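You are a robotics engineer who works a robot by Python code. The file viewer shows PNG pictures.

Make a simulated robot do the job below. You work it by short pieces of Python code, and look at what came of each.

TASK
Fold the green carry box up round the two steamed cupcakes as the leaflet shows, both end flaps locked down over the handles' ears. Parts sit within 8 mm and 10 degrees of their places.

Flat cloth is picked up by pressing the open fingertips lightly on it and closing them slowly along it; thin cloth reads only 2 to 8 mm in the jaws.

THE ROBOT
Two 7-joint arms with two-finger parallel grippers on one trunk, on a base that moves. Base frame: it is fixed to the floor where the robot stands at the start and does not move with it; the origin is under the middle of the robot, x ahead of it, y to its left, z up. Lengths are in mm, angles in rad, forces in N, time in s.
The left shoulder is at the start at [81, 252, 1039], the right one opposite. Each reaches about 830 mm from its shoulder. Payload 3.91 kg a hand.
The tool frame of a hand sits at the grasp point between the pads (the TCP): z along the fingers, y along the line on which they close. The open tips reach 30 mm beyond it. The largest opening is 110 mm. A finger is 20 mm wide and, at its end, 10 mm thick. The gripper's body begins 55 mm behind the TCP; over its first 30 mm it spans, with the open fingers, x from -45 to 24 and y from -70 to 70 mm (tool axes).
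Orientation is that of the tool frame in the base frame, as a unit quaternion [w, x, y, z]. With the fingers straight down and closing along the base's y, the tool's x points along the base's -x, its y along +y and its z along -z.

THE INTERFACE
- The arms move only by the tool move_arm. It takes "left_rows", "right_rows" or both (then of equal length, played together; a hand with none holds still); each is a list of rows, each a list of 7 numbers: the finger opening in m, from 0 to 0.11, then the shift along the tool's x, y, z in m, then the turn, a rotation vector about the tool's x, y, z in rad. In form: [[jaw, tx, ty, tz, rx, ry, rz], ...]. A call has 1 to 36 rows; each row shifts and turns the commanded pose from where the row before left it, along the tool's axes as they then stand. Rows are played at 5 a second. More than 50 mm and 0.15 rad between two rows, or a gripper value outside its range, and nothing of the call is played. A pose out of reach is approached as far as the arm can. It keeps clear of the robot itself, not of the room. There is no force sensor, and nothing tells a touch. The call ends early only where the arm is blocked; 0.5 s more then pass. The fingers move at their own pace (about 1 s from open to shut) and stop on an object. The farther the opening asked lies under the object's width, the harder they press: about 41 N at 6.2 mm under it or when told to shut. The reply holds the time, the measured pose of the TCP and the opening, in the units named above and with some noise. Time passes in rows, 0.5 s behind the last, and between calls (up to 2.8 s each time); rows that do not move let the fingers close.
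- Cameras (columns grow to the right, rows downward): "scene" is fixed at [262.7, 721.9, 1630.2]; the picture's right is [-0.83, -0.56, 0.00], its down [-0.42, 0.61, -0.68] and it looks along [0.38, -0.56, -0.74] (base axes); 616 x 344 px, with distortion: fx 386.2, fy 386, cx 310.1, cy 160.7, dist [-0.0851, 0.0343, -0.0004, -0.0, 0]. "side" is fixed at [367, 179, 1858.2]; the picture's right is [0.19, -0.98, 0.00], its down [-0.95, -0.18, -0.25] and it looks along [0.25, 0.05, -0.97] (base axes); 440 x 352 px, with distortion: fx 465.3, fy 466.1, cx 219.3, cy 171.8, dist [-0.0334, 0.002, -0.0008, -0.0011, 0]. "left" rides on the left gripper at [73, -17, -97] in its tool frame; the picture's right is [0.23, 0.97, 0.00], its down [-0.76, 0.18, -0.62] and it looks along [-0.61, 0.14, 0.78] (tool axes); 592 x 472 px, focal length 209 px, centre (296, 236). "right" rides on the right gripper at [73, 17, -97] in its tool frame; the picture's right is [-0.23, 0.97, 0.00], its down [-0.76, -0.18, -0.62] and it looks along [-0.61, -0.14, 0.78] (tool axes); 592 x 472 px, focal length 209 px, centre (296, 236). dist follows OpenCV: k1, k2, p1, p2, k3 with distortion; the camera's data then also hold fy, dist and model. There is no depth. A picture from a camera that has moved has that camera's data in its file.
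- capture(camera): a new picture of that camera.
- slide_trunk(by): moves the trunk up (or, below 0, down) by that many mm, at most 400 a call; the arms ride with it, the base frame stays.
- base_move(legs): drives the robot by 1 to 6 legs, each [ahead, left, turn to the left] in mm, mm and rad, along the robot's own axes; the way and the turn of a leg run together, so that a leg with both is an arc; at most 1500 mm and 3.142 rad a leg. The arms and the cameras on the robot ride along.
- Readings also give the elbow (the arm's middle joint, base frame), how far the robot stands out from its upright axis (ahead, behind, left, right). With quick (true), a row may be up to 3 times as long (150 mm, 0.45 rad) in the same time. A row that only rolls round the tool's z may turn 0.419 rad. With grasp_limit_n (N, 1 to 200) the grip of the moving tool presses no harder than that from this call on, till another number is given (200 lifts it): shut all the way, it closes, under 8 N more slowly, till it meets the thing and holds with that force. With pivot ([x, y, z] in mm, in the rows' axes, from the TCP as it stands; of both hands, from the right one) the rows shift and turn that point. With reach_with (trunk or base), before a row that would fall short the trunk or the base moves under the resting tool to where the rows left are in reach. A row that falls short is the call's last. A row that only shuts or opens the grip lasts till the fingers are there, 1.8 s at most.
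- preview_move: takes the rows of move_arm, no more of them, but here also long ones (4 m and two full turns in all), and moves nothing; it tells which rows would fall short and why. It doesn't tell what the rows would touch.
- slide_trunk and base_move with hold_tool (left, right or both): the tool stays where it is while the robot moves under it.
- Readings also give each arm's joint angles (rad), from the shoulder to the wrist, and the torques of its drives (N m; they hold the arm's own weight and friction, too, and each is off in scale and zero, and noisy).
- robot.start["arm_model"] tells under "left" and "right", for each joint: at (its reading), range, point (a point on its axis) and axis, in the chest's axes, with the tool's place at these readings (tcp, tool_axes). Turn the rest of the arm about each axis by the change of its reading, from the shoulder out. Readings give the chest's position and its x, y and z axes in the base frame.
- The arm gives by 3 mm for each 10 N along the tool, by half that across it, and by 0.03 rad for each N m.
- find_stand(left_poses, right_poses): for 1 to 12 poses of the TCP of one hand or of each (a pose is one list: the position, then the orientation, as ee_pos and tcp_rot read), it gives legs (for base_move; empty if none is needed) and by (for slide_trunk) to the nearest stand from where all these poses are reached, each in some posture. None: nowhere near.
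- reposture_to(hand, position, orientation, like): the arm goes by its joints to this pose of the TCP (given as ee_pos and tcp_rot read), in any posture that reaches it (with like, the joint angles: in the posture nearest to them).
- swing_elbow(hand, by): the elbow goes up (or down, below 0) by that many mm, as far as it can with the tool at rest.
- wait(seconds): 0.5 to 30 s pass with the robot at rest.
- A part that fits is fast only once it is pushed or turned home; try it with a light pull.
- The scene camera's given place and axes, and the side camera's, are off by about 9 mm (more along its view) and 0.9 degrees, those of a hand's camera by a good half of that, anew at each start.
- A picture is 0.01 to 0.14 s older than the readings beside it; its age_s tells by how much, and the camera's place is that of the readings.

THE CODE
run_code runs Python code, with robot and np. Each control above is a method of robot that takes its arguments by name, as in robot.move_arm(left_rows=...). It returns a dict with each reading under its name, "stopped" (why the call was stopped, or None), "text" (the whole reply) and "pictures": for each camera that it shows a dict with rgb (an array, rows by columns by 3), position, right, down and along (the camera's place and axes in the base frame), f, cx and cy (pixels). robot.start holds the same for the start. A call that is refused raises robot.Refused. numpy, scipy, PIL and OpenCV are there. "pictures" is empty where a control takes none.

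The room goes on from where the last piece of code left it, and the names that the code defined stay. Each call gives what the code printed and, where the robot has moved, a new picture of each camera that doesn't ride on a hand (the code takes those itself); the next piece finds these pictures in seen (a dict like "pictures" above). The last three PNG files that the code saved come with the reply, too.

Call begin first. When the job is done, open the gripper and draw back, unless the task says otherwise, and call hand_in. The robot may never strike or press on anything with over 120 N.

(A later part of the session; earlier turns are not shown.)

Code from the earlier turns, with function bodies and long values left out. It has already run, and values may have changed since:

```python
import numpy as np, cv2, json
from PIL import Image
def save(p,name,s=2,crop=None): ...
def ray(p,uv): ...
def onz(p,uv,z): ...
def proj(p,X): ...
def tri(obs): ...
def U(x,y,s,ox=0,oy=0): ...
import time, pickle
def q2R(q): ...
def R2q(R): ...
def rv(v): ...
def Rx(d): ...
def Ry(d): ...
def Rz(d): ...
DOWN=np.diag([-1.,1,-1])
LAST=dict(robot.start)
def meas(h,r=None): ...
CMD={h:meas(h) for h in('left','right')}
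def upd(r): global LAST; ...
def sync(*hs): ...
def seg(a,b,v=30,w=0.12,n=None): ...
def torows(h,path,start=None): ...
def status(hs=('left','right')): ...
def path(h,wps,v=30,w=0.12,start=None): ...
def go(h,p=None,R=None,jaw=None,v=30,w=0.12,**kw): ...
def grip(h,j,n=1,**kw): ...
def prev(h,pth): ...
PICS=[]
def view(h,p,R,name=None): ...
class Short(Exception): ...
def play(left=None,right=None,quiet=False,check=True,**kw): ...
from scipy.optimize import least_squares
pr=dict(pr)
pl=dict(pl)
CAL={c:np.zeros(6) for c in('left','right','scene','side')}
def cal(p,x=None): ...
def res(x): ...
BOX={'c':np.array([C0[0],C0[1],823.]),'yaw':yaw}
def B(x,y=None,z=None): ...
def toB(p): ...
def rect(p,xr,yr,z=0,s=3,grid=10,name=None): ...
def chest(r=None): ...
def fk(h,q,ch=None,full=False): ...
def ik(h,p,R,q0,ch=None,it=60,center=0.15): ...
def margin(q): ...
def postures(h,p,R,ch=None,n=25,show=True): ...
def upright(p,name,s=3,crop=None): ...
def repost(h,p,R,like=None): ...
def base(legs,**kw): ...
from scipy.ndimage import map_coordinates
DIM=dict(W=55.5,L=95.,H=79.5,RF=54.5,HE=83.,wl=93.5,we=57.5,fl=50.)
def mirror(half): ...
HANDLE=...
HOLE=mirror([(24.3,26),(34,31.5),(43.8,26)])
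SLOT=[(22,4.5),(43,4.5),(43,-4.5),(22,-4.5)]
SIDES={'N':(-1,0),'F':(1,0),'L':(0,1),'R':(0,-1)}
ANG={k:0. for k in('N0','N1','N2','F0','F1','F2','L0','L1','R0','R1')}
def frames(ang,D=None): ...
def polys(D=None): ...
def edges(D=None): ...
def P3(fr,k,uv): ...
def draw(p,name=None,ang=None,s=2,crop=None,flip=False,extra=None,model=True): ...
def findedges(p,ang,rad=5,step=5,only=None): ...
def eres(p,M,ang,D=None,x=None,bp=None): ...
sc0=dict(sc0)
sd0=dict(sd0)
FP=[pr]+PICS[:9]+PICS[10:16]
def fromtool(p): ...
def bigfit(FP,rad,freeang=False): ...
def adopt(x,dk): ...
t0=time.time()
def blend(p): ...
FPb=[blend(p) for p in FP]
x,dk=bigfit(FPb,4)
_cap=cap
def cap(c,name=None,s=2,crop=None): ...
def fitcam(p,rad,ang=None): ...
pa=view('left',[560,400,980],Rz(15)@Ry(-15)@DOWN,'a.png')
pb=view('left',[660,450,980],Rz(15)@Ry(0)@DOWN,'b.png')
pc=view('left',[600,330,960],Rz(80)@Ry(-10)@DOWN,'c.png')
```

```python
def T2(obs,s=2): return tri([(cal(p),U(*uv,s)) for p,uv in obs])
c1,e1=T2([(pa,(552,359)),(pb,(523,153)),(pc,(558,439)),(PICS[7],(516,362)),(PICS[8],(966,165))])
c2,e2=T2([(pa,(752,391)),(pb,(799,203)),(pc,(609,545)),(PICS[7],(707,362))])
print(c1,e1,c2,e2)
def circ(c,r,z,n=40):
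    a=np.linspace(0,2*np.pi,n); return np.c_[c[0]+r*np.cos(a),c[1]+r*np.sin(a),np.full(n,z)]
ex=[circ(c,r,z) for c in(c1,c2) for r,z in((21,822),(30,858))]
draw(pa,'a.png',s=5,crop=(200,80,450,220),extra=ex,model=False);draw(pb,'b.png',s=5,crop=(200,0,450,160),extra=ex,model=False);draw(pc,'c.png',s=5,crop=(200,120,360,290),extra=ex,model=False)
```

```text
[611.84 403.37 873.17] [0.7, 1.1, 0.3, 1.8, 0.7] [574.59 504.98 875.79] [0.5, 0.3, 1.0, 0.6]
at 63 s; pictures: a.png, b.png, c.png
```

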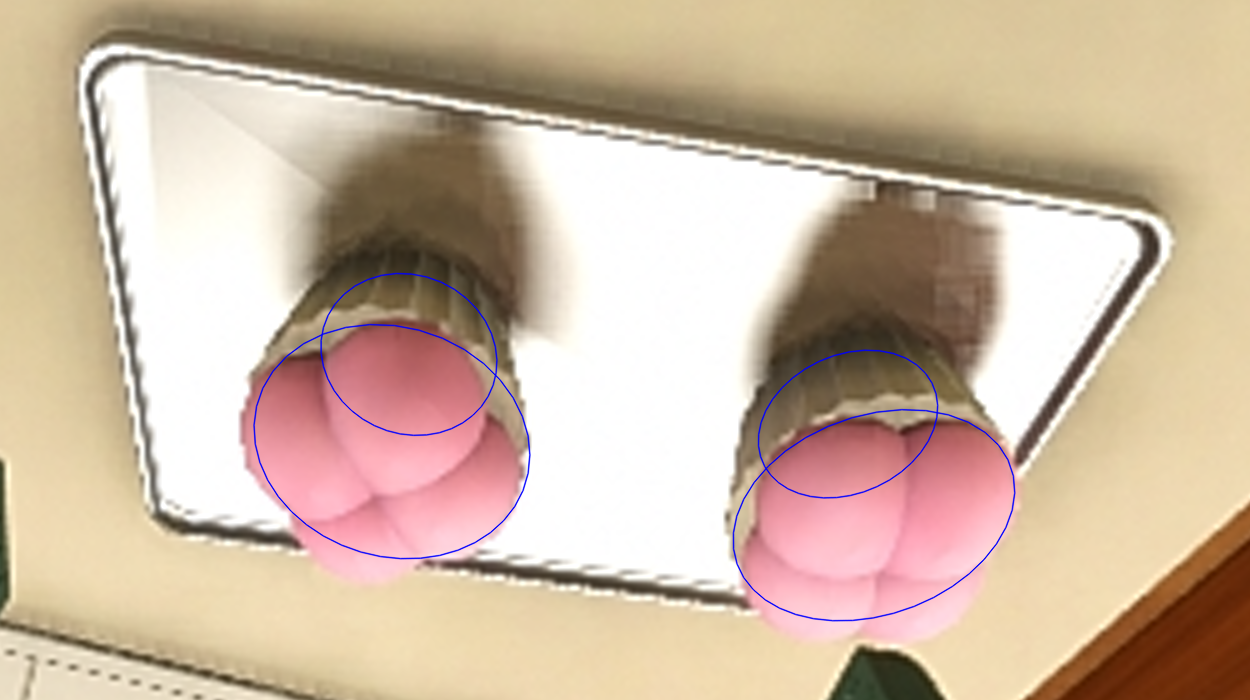

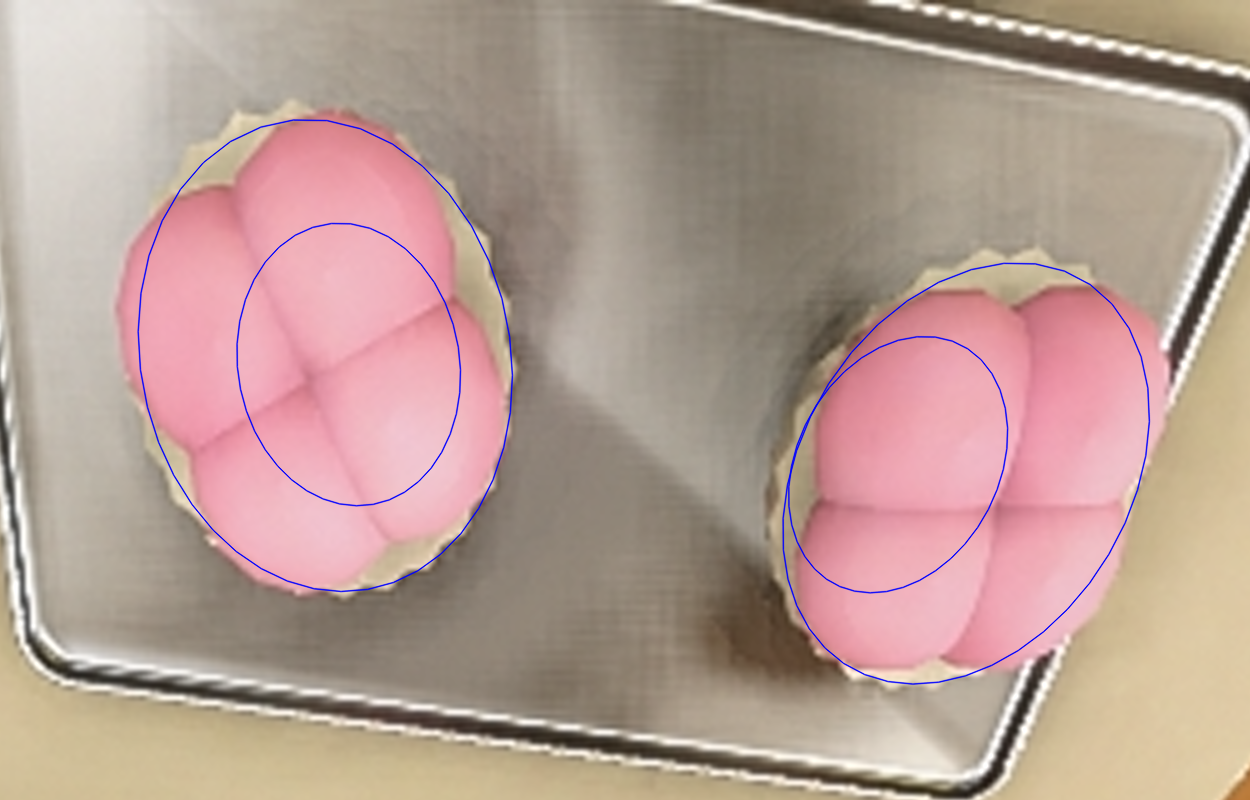

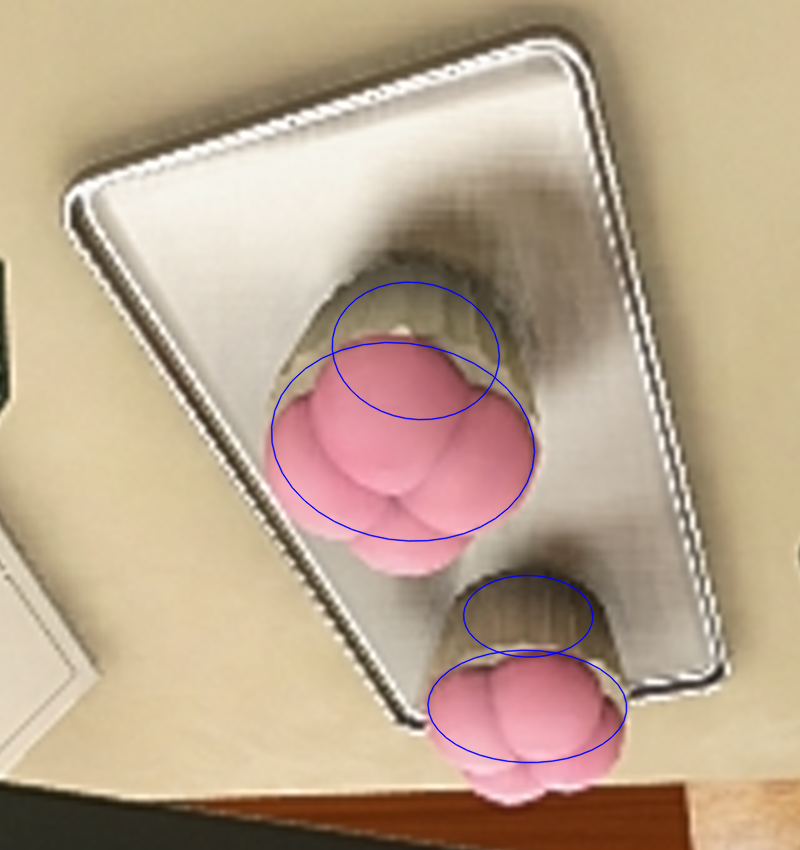

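```python
p9=PICS[9]
def up9(x,y): return (591-((x+.5)/2.5-.5),319-((y+.5)/2.5-.5))
th,e=tri([(cal(sd0),U(515,17,3)),(cal(sc0),U(518,465,6,80,45)),(cal(p9),up9(787,203))]); print(th,e)
s2,e=tri([(cal(sd0),U(468,94,3)),(cal(sc0),U(553,637,6,80,45)),(cal(p9),up9(718,259))]); print(s2,e)
lbl,e=tri([(cal(sd0),U(290,323,3)),(cal(sc0),U(638,1316,6,80,45)),(cal(p9),up9(264,558))]); print(lbl,e)
lbr,e=tri([(cal(sd0),U(823,330,3)),(cal(sc0),U(1152,585,6,80,45)),(cal(PICS[12]),U(888,329,2))]); print(lbr,e)
ln=np.cross(lbl-lbr,th-lbr); ln/=np.linalg.norm(ln); print(ln)
o,d=ray(cal(sc0),U(785,52,6,80,45)); ltr=o+d*((lbr-o)@ln)/(d@ln); print(ltr,toB(ltr),toB(lbr))
o,d=ray(cal(sc0),U(50,752,6,80,45)); ltl=o+d*((lbr-o)@ln)/(d@ln); print(ltl)
```

```text
[ 882.09  379.79 1049.23] [0.5, 0.5, 0.3]
[ 848.91  410.02 1000.88] [0.6, 0.7, 0.2]
[723.73 550.74 824.14] [0.1, 0.5, 0.5]
[796.12 136.64 824.15] [0.9, 0.3, 1.2]
[ 0.86  0.15 -0.49]
[ 941.7   164.84 1087.83] [312.65 106.1  267.23] [165.49 124.32   3.54]
[ 868.56  576.13 1085.64]
at 63 s; pictures: none, as the robot has not moved
```

```python
R=Rz(10)@Ry(-45)@DOWN; camp=np.array([865,395,1025])-190*ln; tp=camp-R@np.array([73,-17,-97.])
for yy in(-65,65):
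    for xx in(-10,10): print((tp+R@np.array([xx,yy,30])-lbr)@ln)
play(left=path('left',[([640,360,1080],Rz(10)@Ry(-25)@DOWN)],v=45,w=.14))
pd=view('left',tp,R)
def rectplane(p,c,ex,ey,w,h,s,name):
    a=np.arange(-w,w,1/s);b=np.arange(-h,h,1/s); G=c+a[None,:,None]*ex+b[:,None,None]*ey
    uv=proj(cal(p),G.reshape(-1,3)).reshape(len(b),len(a),2).astype(np.float32)
    im=cv2.remap(np.ascontiguousarray(p['rgb']),uv[...,0],uv[...,1],cv2.INTER_CUBIC); Image.fromarray(im).save(name); return im
lex=(lbr-lbl)/np.linalg.norm(lbr-lbl); ley=np.cross(ln,lex); 
if ley[2]>0: ley=-ley
rectplane(pd,s2+lex*50-ley*10,lex,ley,115,70,6,'a.png')
go('left',[660,380,1060],Rz(10)@Ry(-15)@DOWN,v=45)
```

```text
-45.77141145357116
-51.16737801038681
-45.941444494150346
-51.3374110509659
left: pos [ 639.2  359.9 1078.7] err [-0.8 -0.1 -1.3] ang [ 0.21 -0.01 -0.32] open 109.9 q [ 2.63  1.   -1.54  1.77  1.61 -1.62  0.74] elbow [ 314.8  491.7 1135.2]
left: pos [ 816.1  402.2 1098.8] err [-1.19 -1.9  -2.35] ang [-0.09  0.41  0.03] open 109.9 q [ 2.5   0.72 -1.55  1.2   1.37 -1.2   0.49] elbow [ 397.7  440.3 1130.6]
pic 19 left
left: pos [ 659.9  376.6 1060.2] err [-0.1 -3.4  0.2] ang [-0.06  0.12  0.06] open 109.9 q [ 2.57  0.92 -1.55  1.55  1.67 -1.71  0.62] elbow [ 345.   477.1 1131.3]
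at 69 s; pictures: scene, side, a.png
```

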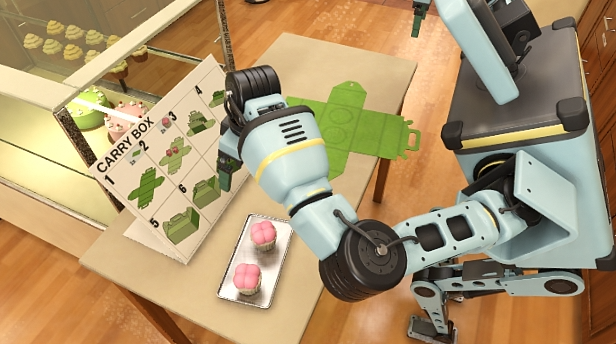

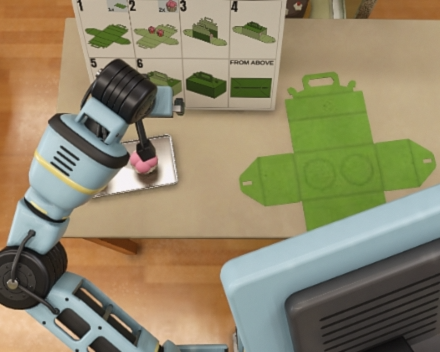

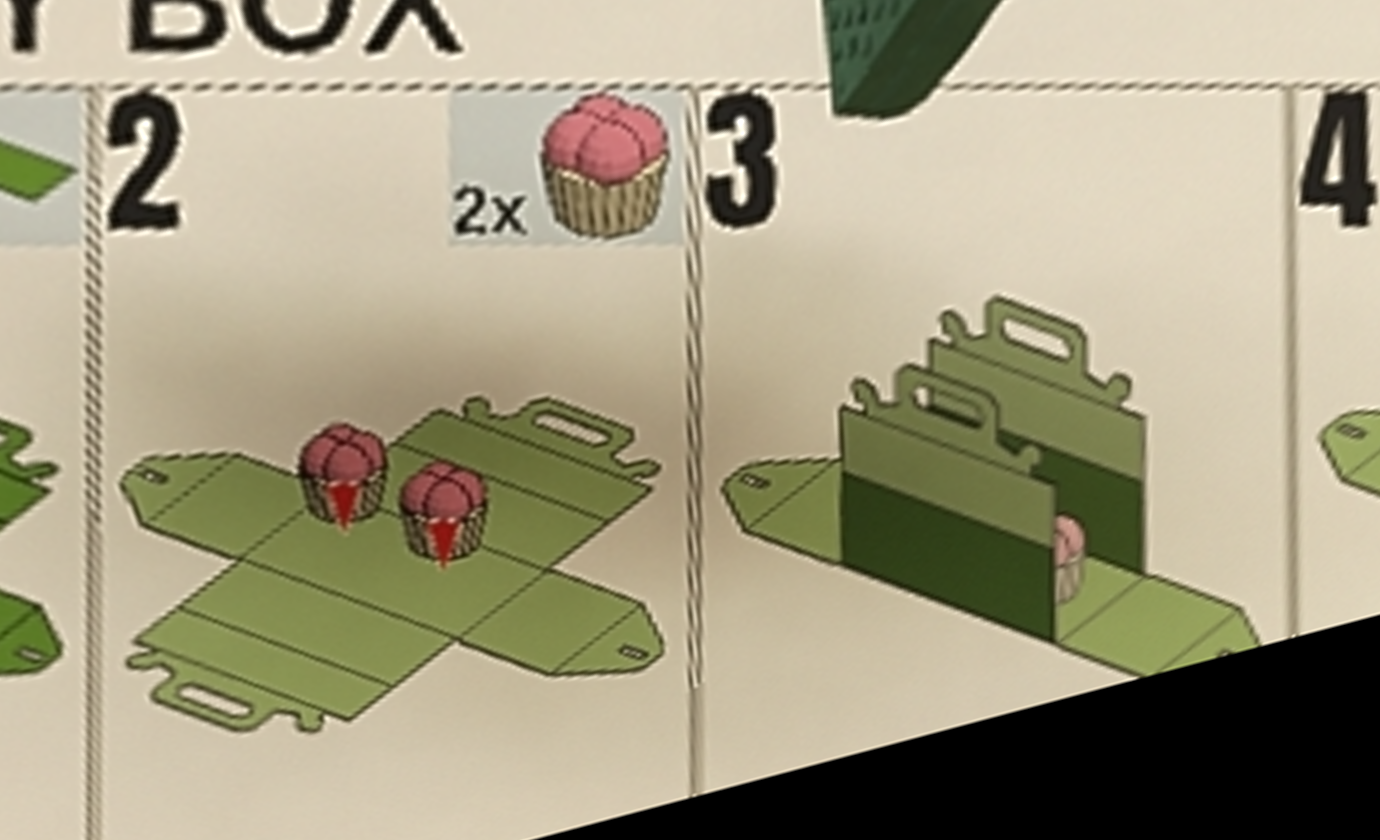

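```python
def ang2(p,a,b,z):
    A=onz(cal(p),U(*a,2),z);Bq=onz(cal(p),U(*b,2),z); return np.degrees(np.arctan2(*(Bq-A)[1::-1]))
print(ang2(pb,(494,74),(553,217),864),ang2(pb,(476,180),(582,120),864),ang2(pb,(806,120),(778,265),864),ang2(pb,(725,202),(848,201),864))
for uv in[(413,265),(793,313),(908,35)]: print(onz(cal(pb),U(*uv,2),828))
im=rect(PICS[13],(-60,60),(-100,100),s=6,name='a.png')
```

```text
51.099578484407964 141.6156690366626 32.453595647031825 118.76056898879557
[688.52 364.21 828.  ]
[610.55 561.8  828.  ]
[506.94 520.41 828.  ]
at 69 s; pictures: a.png
```

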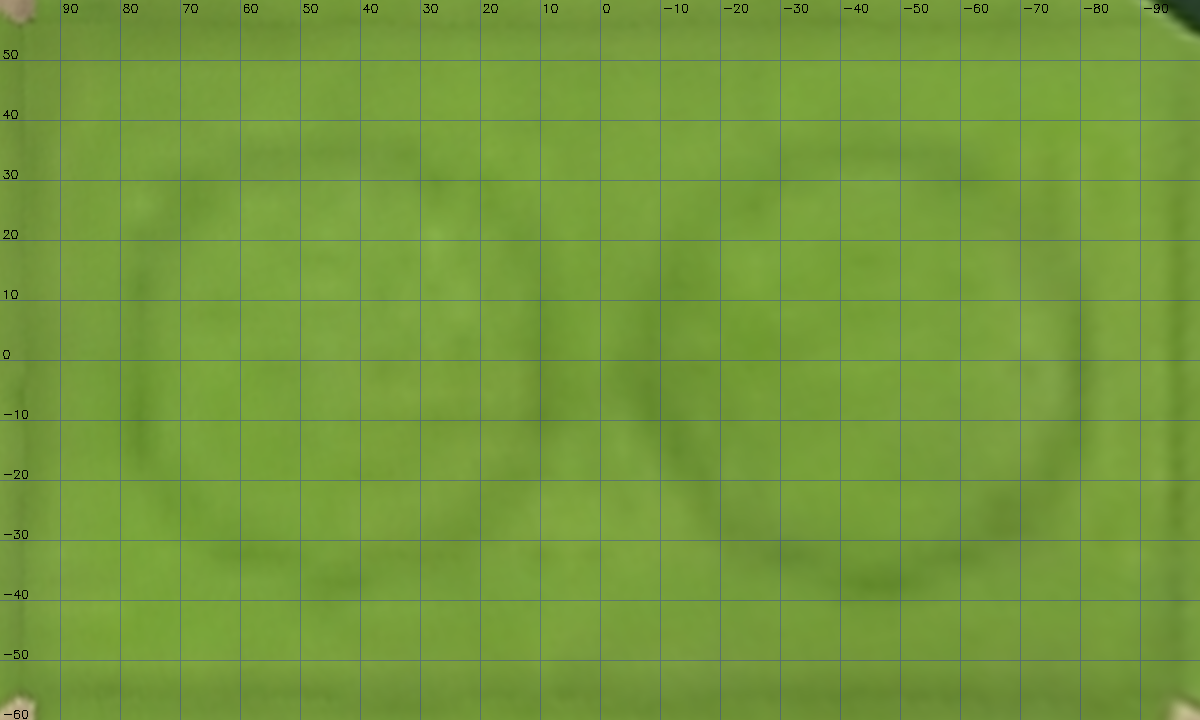

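```python
def settle(h,target,n=1):
    # remove the small steady offset between commanded and measured position
    for _ in range(n):
        e=np.array(target)-meas(h)[0]
        play(**{h:[(CMD[h][0]+e,CMD[h][1])]*2},quiet=True)
    print(h,'at',meas(h)[0],'target',np.array(target))
def rebase(h):
    # take the measured position as the label of the current command (free air only)
    CMD[h]=(meas(h)[0],CMD[h][1])
R1=Rz(-39)@DOWN
play(left=path('left',[([c1[0],c1[1],940],R1,0.09)],v=40,w=.14))
settle('left',[c1[0],c1[1],940]); rebase('left')
go('left',[c1[0],c1[1],867],v=15)
p=cap('left'); draw(p,'a.png',extra=[circ(c1,31.5,855)],model=False)
```

```text
left: pos [611.5 402.7 939.7] err [-0.34 -0.67 -0.3 ] ang [-0.18  0.18 -0.15] open 89.8 q [ 2.39  1.04 -1.63  1.65  1.71 -1.7  -0.27] elbow [ 320.6  499.1 1084.8]
left at [611.3 403.6 940.5] target [611.84 403.37 940.  ]
left: pos [610.9 402.5 866.3] err [-0.94 -0.87 -0.7 ] ang [-0.07  0.15  0.1 ] open 89.8 q [ 2.25  1.06 -1.65  1.69  1.62 -1.57 -0.26] elbow [ 319.9  502.2 1056.1]
pic 20 left
at 73 s; pictures: scene, side, a.png
```

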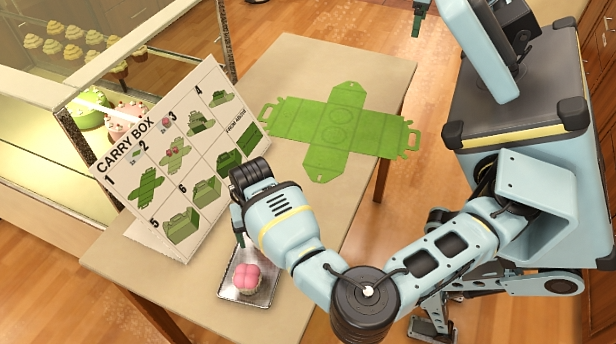

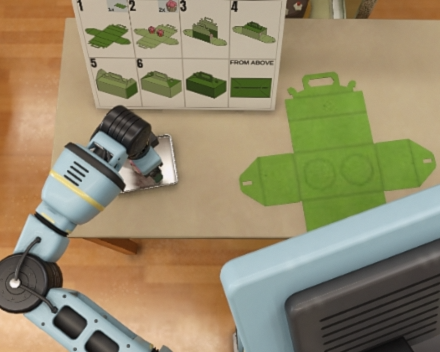

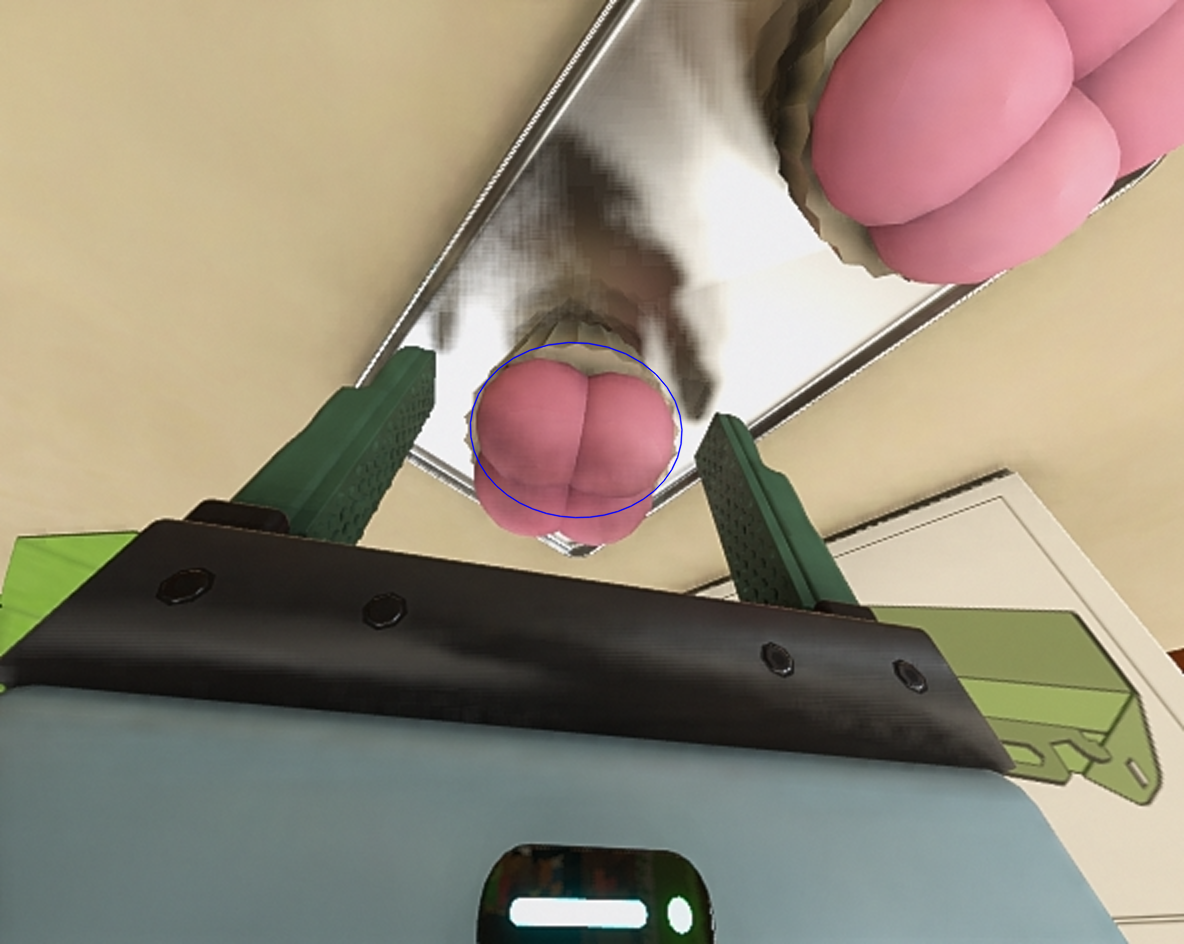

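```python
grip('left',0.072,grasp_limit_n=4)
r=grip('left',0.0,n=2,grasp_limit_n=4)
upd(robot.wait(seconds=0.7)); status(('left',))
zg=meas('left')[0].copy()
go('left',CMD['left'][0]+[0,0,25],v=8)
p=cap('left'); draw(p,'a.png',extra=[circ(c1,31.5,880)],model=False)
```

```text
left: pos [611.1 402.5 866.2] err [-0.74 -0.87 -0.8 ] ang [-0.18  0.18  0.1 ] open 71.1 q [ 2.25  1.06 -1.65  1.69  1.62 -1.57 -0.26] elbow [ 319.9  502.2 1056.1]
left: pos [611.1 402.5 866.3] err [-0.74 -0.87 -0.7 ] ang [-0.07  0.15  0.1 ] open 61.0 q [ 2.25  1.06 -1.65  1.69  1.62 -1.57 -0.26] elbow [ 319.9  502.2 1056.1]
left: pos [611.1 402.5 866.3] err [-0.74 -0.87 -0.7 ] ang [-0.07  0.15  0.1 ] open 61.0 q [ 2.25  1.06 -1.65  1.69  1.62 -1.57 -0.26] elbow [ 319.9  502.2 1056.1]
left: pos [612.5 402.1 892.6] err [ 0.66 -1.27  0.6 ] ang [-0.07  0.15  0.1 ] open 61.0 q [ 2.33  1.05 -1.67  1.68  1.66 -1.61 -0.26] elbow [ 319.2  501.2 1068.7]
pic 21 left
at 78 s; pictures: scene, side, a.png
```

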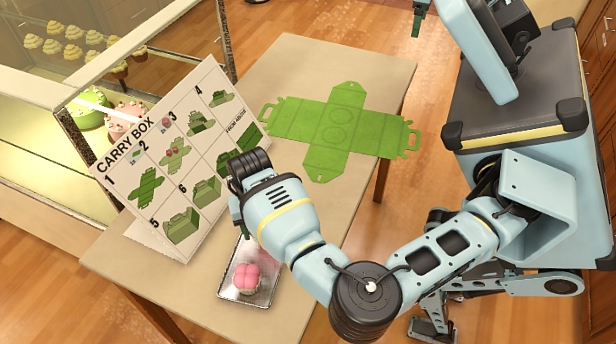

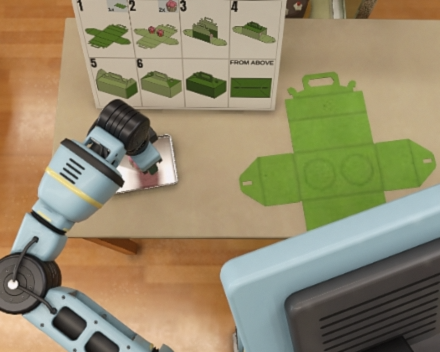

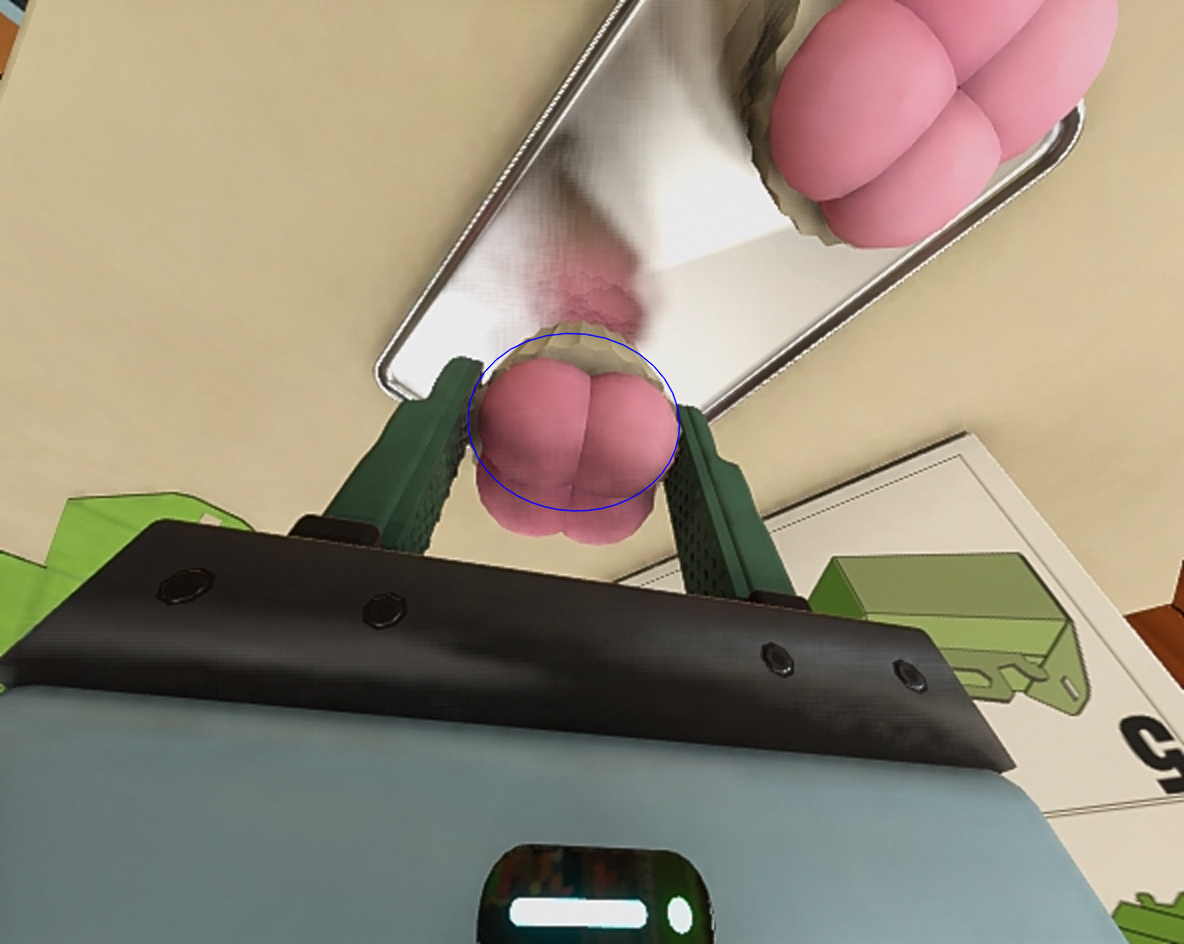

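```python
RP=Rz(BOX['yaw']-90)@DOWN
t=B(0,-43,0)
play(left=path('left',[([c1[0],c1[1],925],R1),([t[0],t[1],925],RP),([t[0],t[1],880],RP)],v=20,w=.1))
settle('left',[t[0],t[1],880]); rebase('left')
p=cap('left'); draw(p,'a.png',extra=[circ(t,35,821),circ(t,31.5,869)])
```

```text
left: pos [689.9 -74.2 881.1] err [-0.61 -0.53  1.1 ] ang [-0.12  0.23 -0.04] open 61.0 q [ 2.29 -0.14 -1.65  1.16  1.74 -1.53 -0.17] elbow [ 522.9  184.3 1080.4]
left at [691.3 -74.4 879.6] target [690.51 -73.67 880.  ]
pic 22 left
at 85 s; pictures: scene, side, a.png
```

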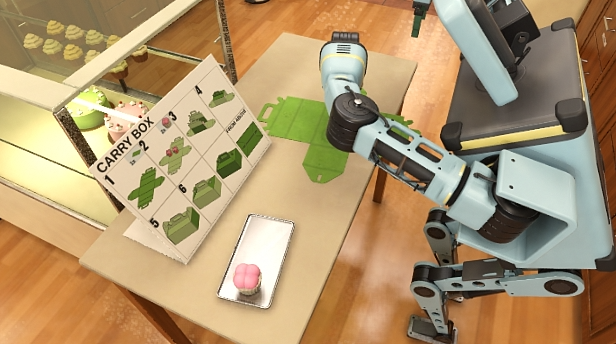

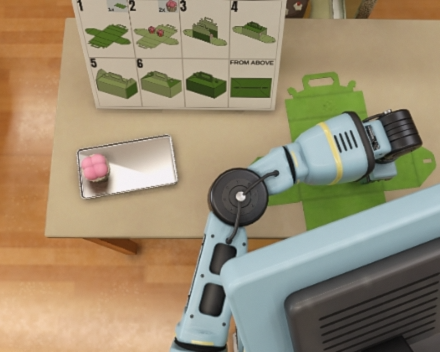

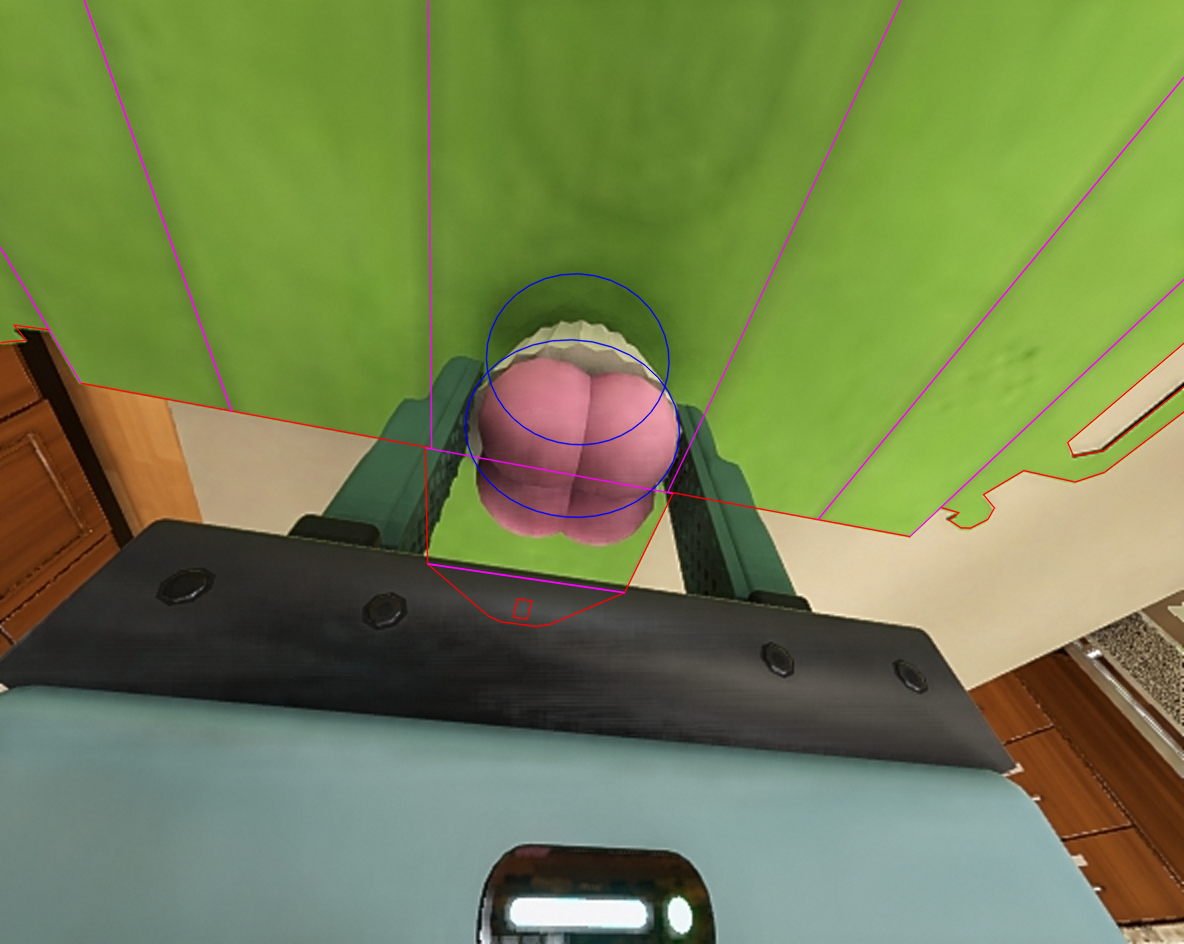

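```python
go('left',[t[0],t[1],865.5],v=3)
p=cap('left','a.png')
grip('left',0.085,n=2)
go('left',[t[0],t[1],945],v=20)
p=cap('left'); draw(p,'b.png',extra=[circ(t,35,821),circ(t,31.5,855)])
R2=Rz(-60)@DOWN
play(left=path('left',[([600,250,960],R2),([c2[0],c2[1],940],R2,0.088)],v=40,w=.14))
settle('left',[c2[0],c2[1],940]); rebase('left')
go('left',[c2[0],c2[1],867],v=15)
p=cap('left'); draw(p,'c.png',extra=[circ(c2,31.5,855)],model=False)
```

```text
left: pos [690.1 -72.7 865.6] err [-0.41  0.97  0.1 ] ang [-0.12  0.23 -0.04] open 61.0 q [ 2.27 -0.14 -1.67  1.17  1.72 -1.51 -0.16] elbow [ 523.9  184.7 1071. ]
pic 23 left
left: pos [690.1 -72.7 865.6] err [-0.41  0.97  0.1 ] ang [-0.12  0.23 -0.04] open 85.2 q [ 2.27 -0.14 -1.67  1.17  1.71 -1.51 -0.16] elbow [ 523.9  184.7 1071. ]
left: pos [691.3 -71.5 943.5] err [ 0.79  2.17 -1.5 ] ang [-0.12  0.23 -0.04] open 85.2 q [ 2.37 -0.15 -1.56  1.12  1.77 -1.64 -0.19] elbow [ 515.8  180.7 1107.5]
pic 24 left
left: pos [574.3 507.6 940.3] err [-0.29  2.62  0.3 ] ang [-0.11 -0.2  -0.  ] open 88.1 q [ 2.4   1.2  -1.61  1.53  1.66 -1.76 -0.92] elbow [ 274.   517.9 1068.2]
left at [574.  502.8 939.1] target [574.59 504.98 940.  ]
left: pos [576.1 506.1 865.9] err [ 1.51  1.12 -1.1 ] ang [-0.06 -0.1  -0.  ] open 88.1 q [ 2.25  1.23 -1.63  1.58  1.6  -1.6  -0.9 ] elbow [ 267.5  519.2 1045.3]
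pic 25 left
at 94 s; pictures: scene, side, a.png, b.png, c.png
```

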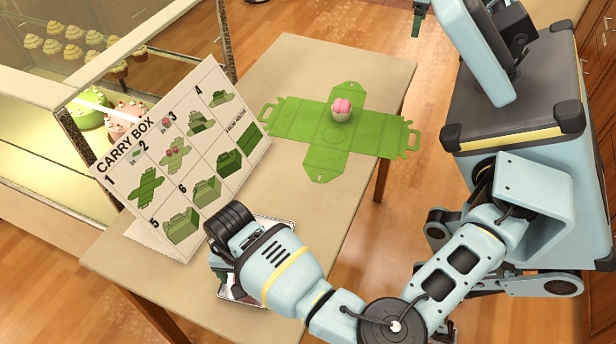

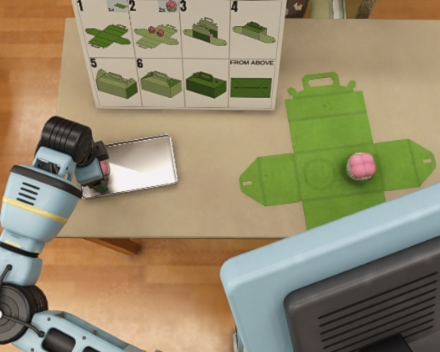

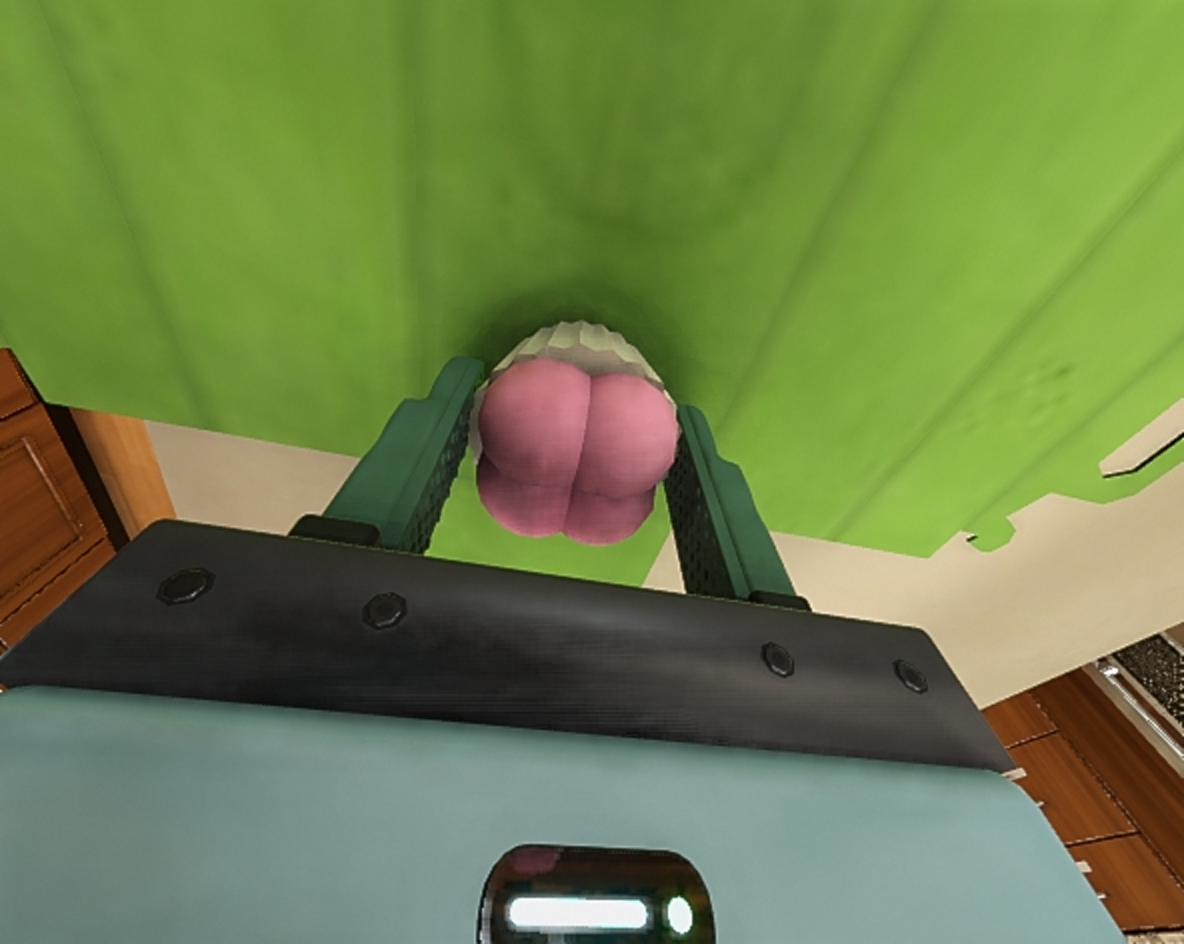

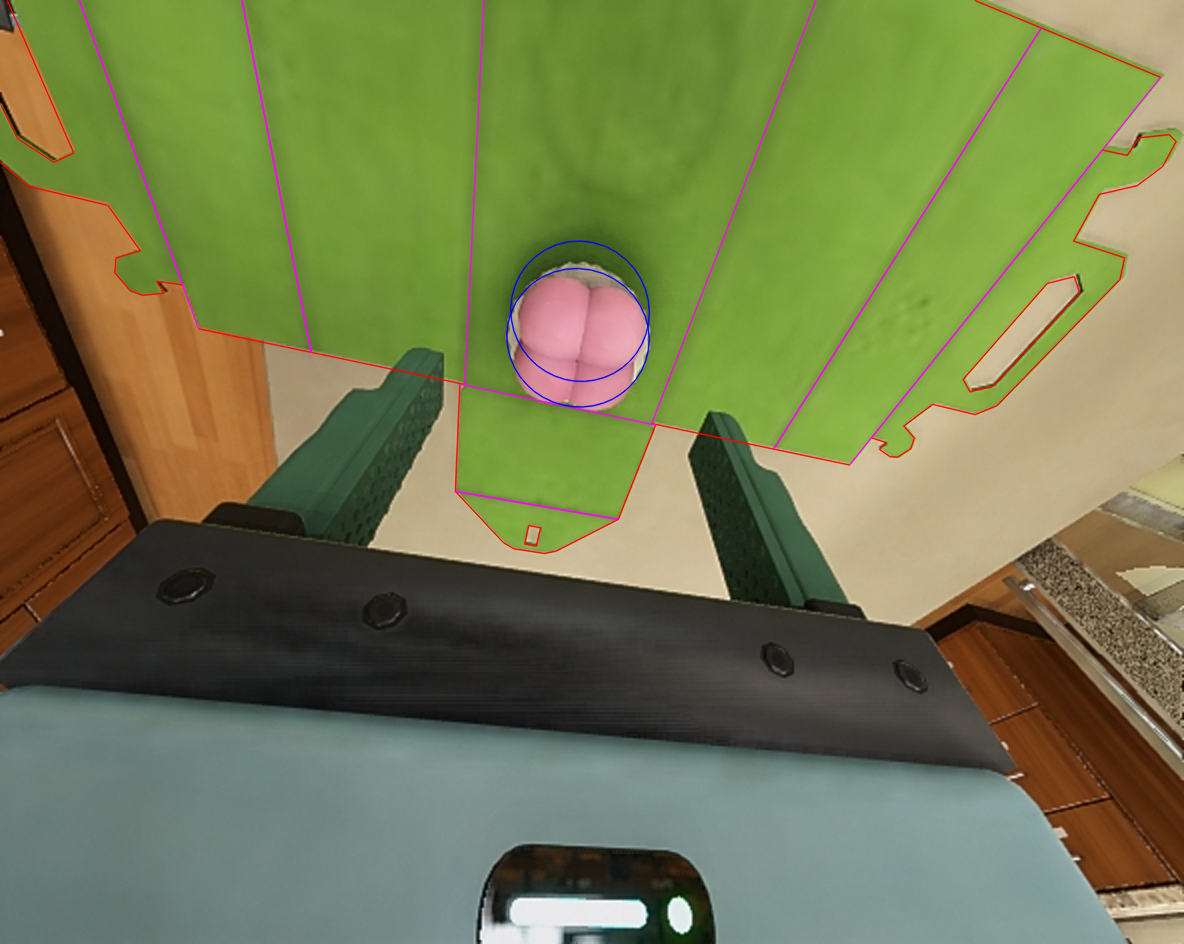

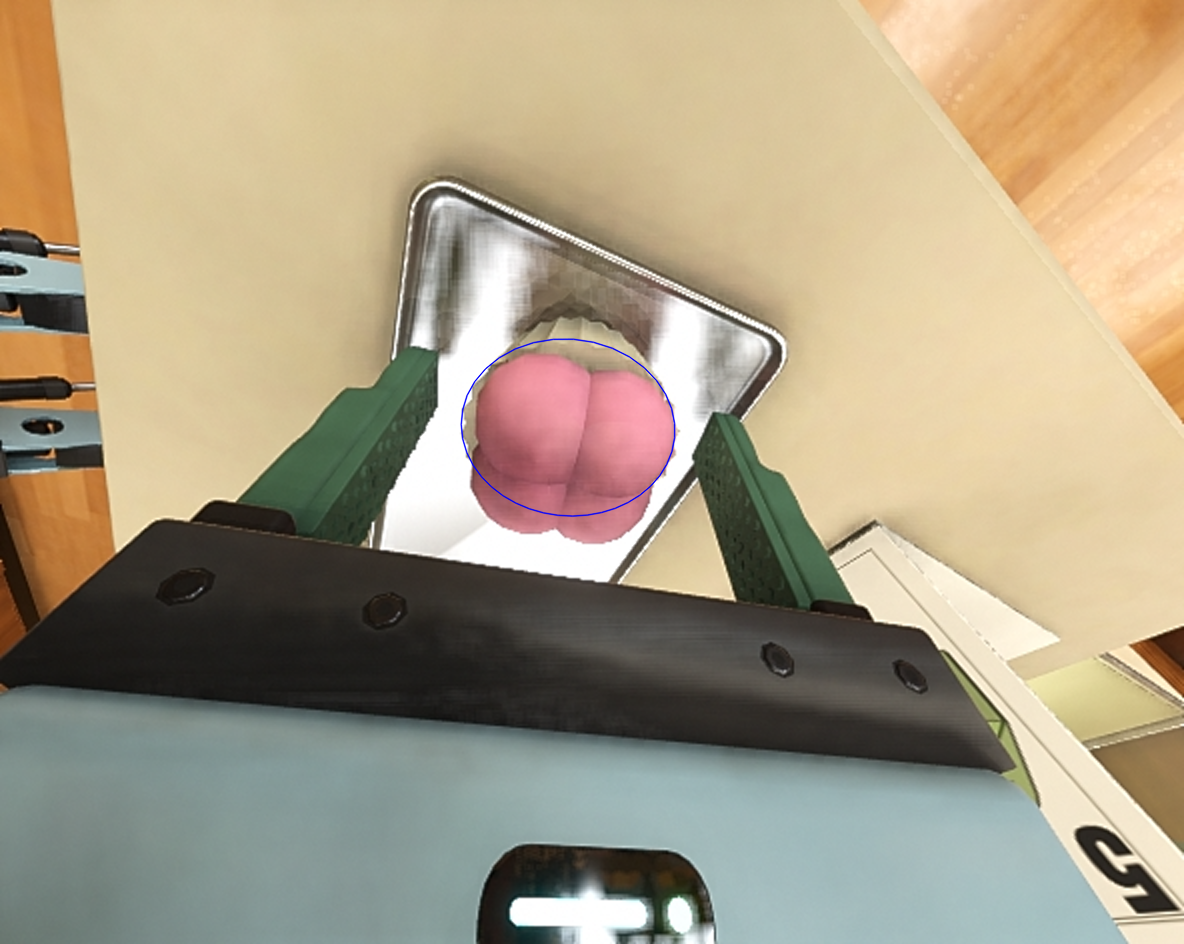

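```python
grip('left',0.072,grasp_limit_n=4)
r=grip('left',0.0,n=2,grasp_limit_n=4)
upd(robot.wait(seconds=0.7))
go('left',CMD['left'][0]+[0,0,30],v=8)
assert 57<LAST['left_opening']<65
t=B(0,43,0)
play(left=path('left',[([c2[0],c2[1],925],R2),([620,200,925],RP),([t[0],t[1],925],RP),([t[0],t[1],885],RP)],v=20,w=.1))
rebase('left')
go('left',[t[0],t[1],876],v=3)
p=cap('left'); draw(p,'a.png',extra=[circ(t,35,821),circ(t,31.5,865)])
```

```text
left: pos [575.  505.6 867.5] err [0.41 0.62 0.5 ] ang [-0.06 -0.1  -0.  ] open 72.2 q [ 2.25  1.23 -1.62  1.58  1.6  -1.6  -0.9 ] elbow [ 267.5  519.2 1045.3]
left: pos [575.  505.6 867.5] err [0.41 0.62 0.5 ] ang [-0.06 -0.1  -0.  ] open 61.1 q [ 2.25  1.23 -1.62  1.58  1.6  -1.6  -0.9 ] elbow [ 267.5  519.2 1045.3]
left: pos [576.5 505.2 896.6] err [ 1.91  0.22 -0.4 ] ang [-0.06 -0.1  -0.  ] open 61.1 q [ 2.29  1.22 -1.59  1.56  1.62 -1.68 -0.91] elbow [ 267.7  518.2 1053.6]
left: pos [664.5   8.  886.4] err [ 0.6  -0.11  1.4 ] ang [-0.25  0.04 -0.04] open 61.1 q [ 2.29  0.14 -1.61  1.5   1.7  -1.55 -0.11] elbow [ 513.2  276.8 1078.1]
left: pos [663.4   8.7 875.5] err [-0.5   0.59 -0.5 ] ang [-0.25  0.04 -0.04] open 61.1 q [ 2.27  0.14 -1.62  1.51  1.68 -1.54 -0.1 ] elbow [ 514.1  279.2 1072.6]
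pic 26 left
at 106 s; pictures: scene, side, a.png
```

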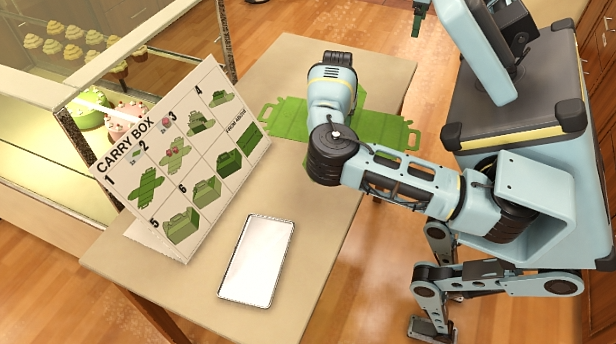

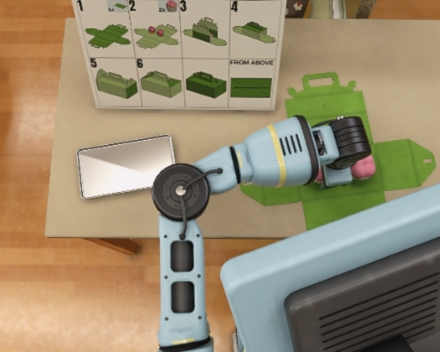

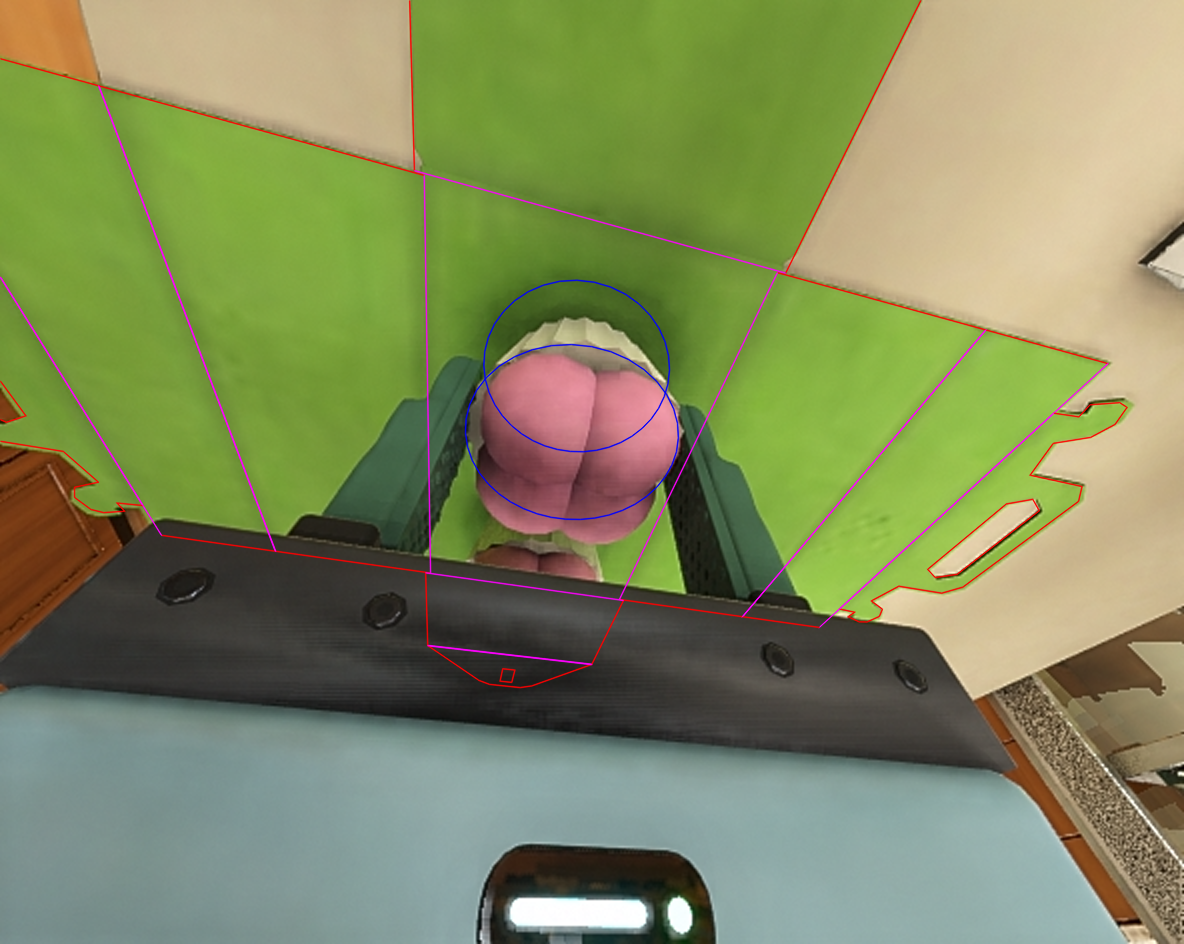

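```python
go('left',[t[0],t[1],866],v=3)
grip('left',0.085,n=2)
go('left',[t[0],t[1],945],v=20)
pa=view('left',B(0,-50,140),RP,'a.png')
pb=view('left',B(-20,0,130),Rz(18)@DOWN,'b.png')
```

```text
left: pos [663.1   9.3 865.9] err [-0.8   1.19 -0.1 ] ang [-0.25  0.04 -0.04] open 61.1 q [ 2.25  0.15 -1.63  1.51  1.67 -1.53 -0.1 ] elbow [ 512.5  281.4 1063.4]
left: pos [663.1   9.4 865.9] err [-0.8   1.29 -0.1 ] ang [-0.25  0.04 -0.04] open 85.3 q [ 2.25  0.15 -1.63  1.51  1.67 -1.53 -0.1 ] elbow [ 512.5  281.4 1063.4]
left: pos [663.8   9.1 945.5] err [-0.1   0.99  0.5 ] ang [-0.25  0.04 -0.04] open 85.3 q [ 2.36  0.13 -1.55  1.46  1.77 -1.64 -0.12] elbow [ 508.1  274.1 1108.9]
left: pos [691.8 -79.7 959.3] err [-0.88  0.62 -1.31] ang [-0.16 -0.03 -0.04] open 85.3 q [ 2.4  -0.18 -1.55  1.06  1.79 -1.67 -0.21] elbow [ 515.5  169.9 1113.9]
pic 27 left
left: pos [656.3 -37.6 952.1] err [-1.89  1.36  1.49] ang [-0.11 -0.02  0.06] open 85.3 q [ 2.47  0.01 -1.64  1.39  1.89 -1.56  1.48] elbow [ 507.6  232.7 1133.1]
pic 28 left
at 114 s; pictures: scene, side, a.png, b.png
```

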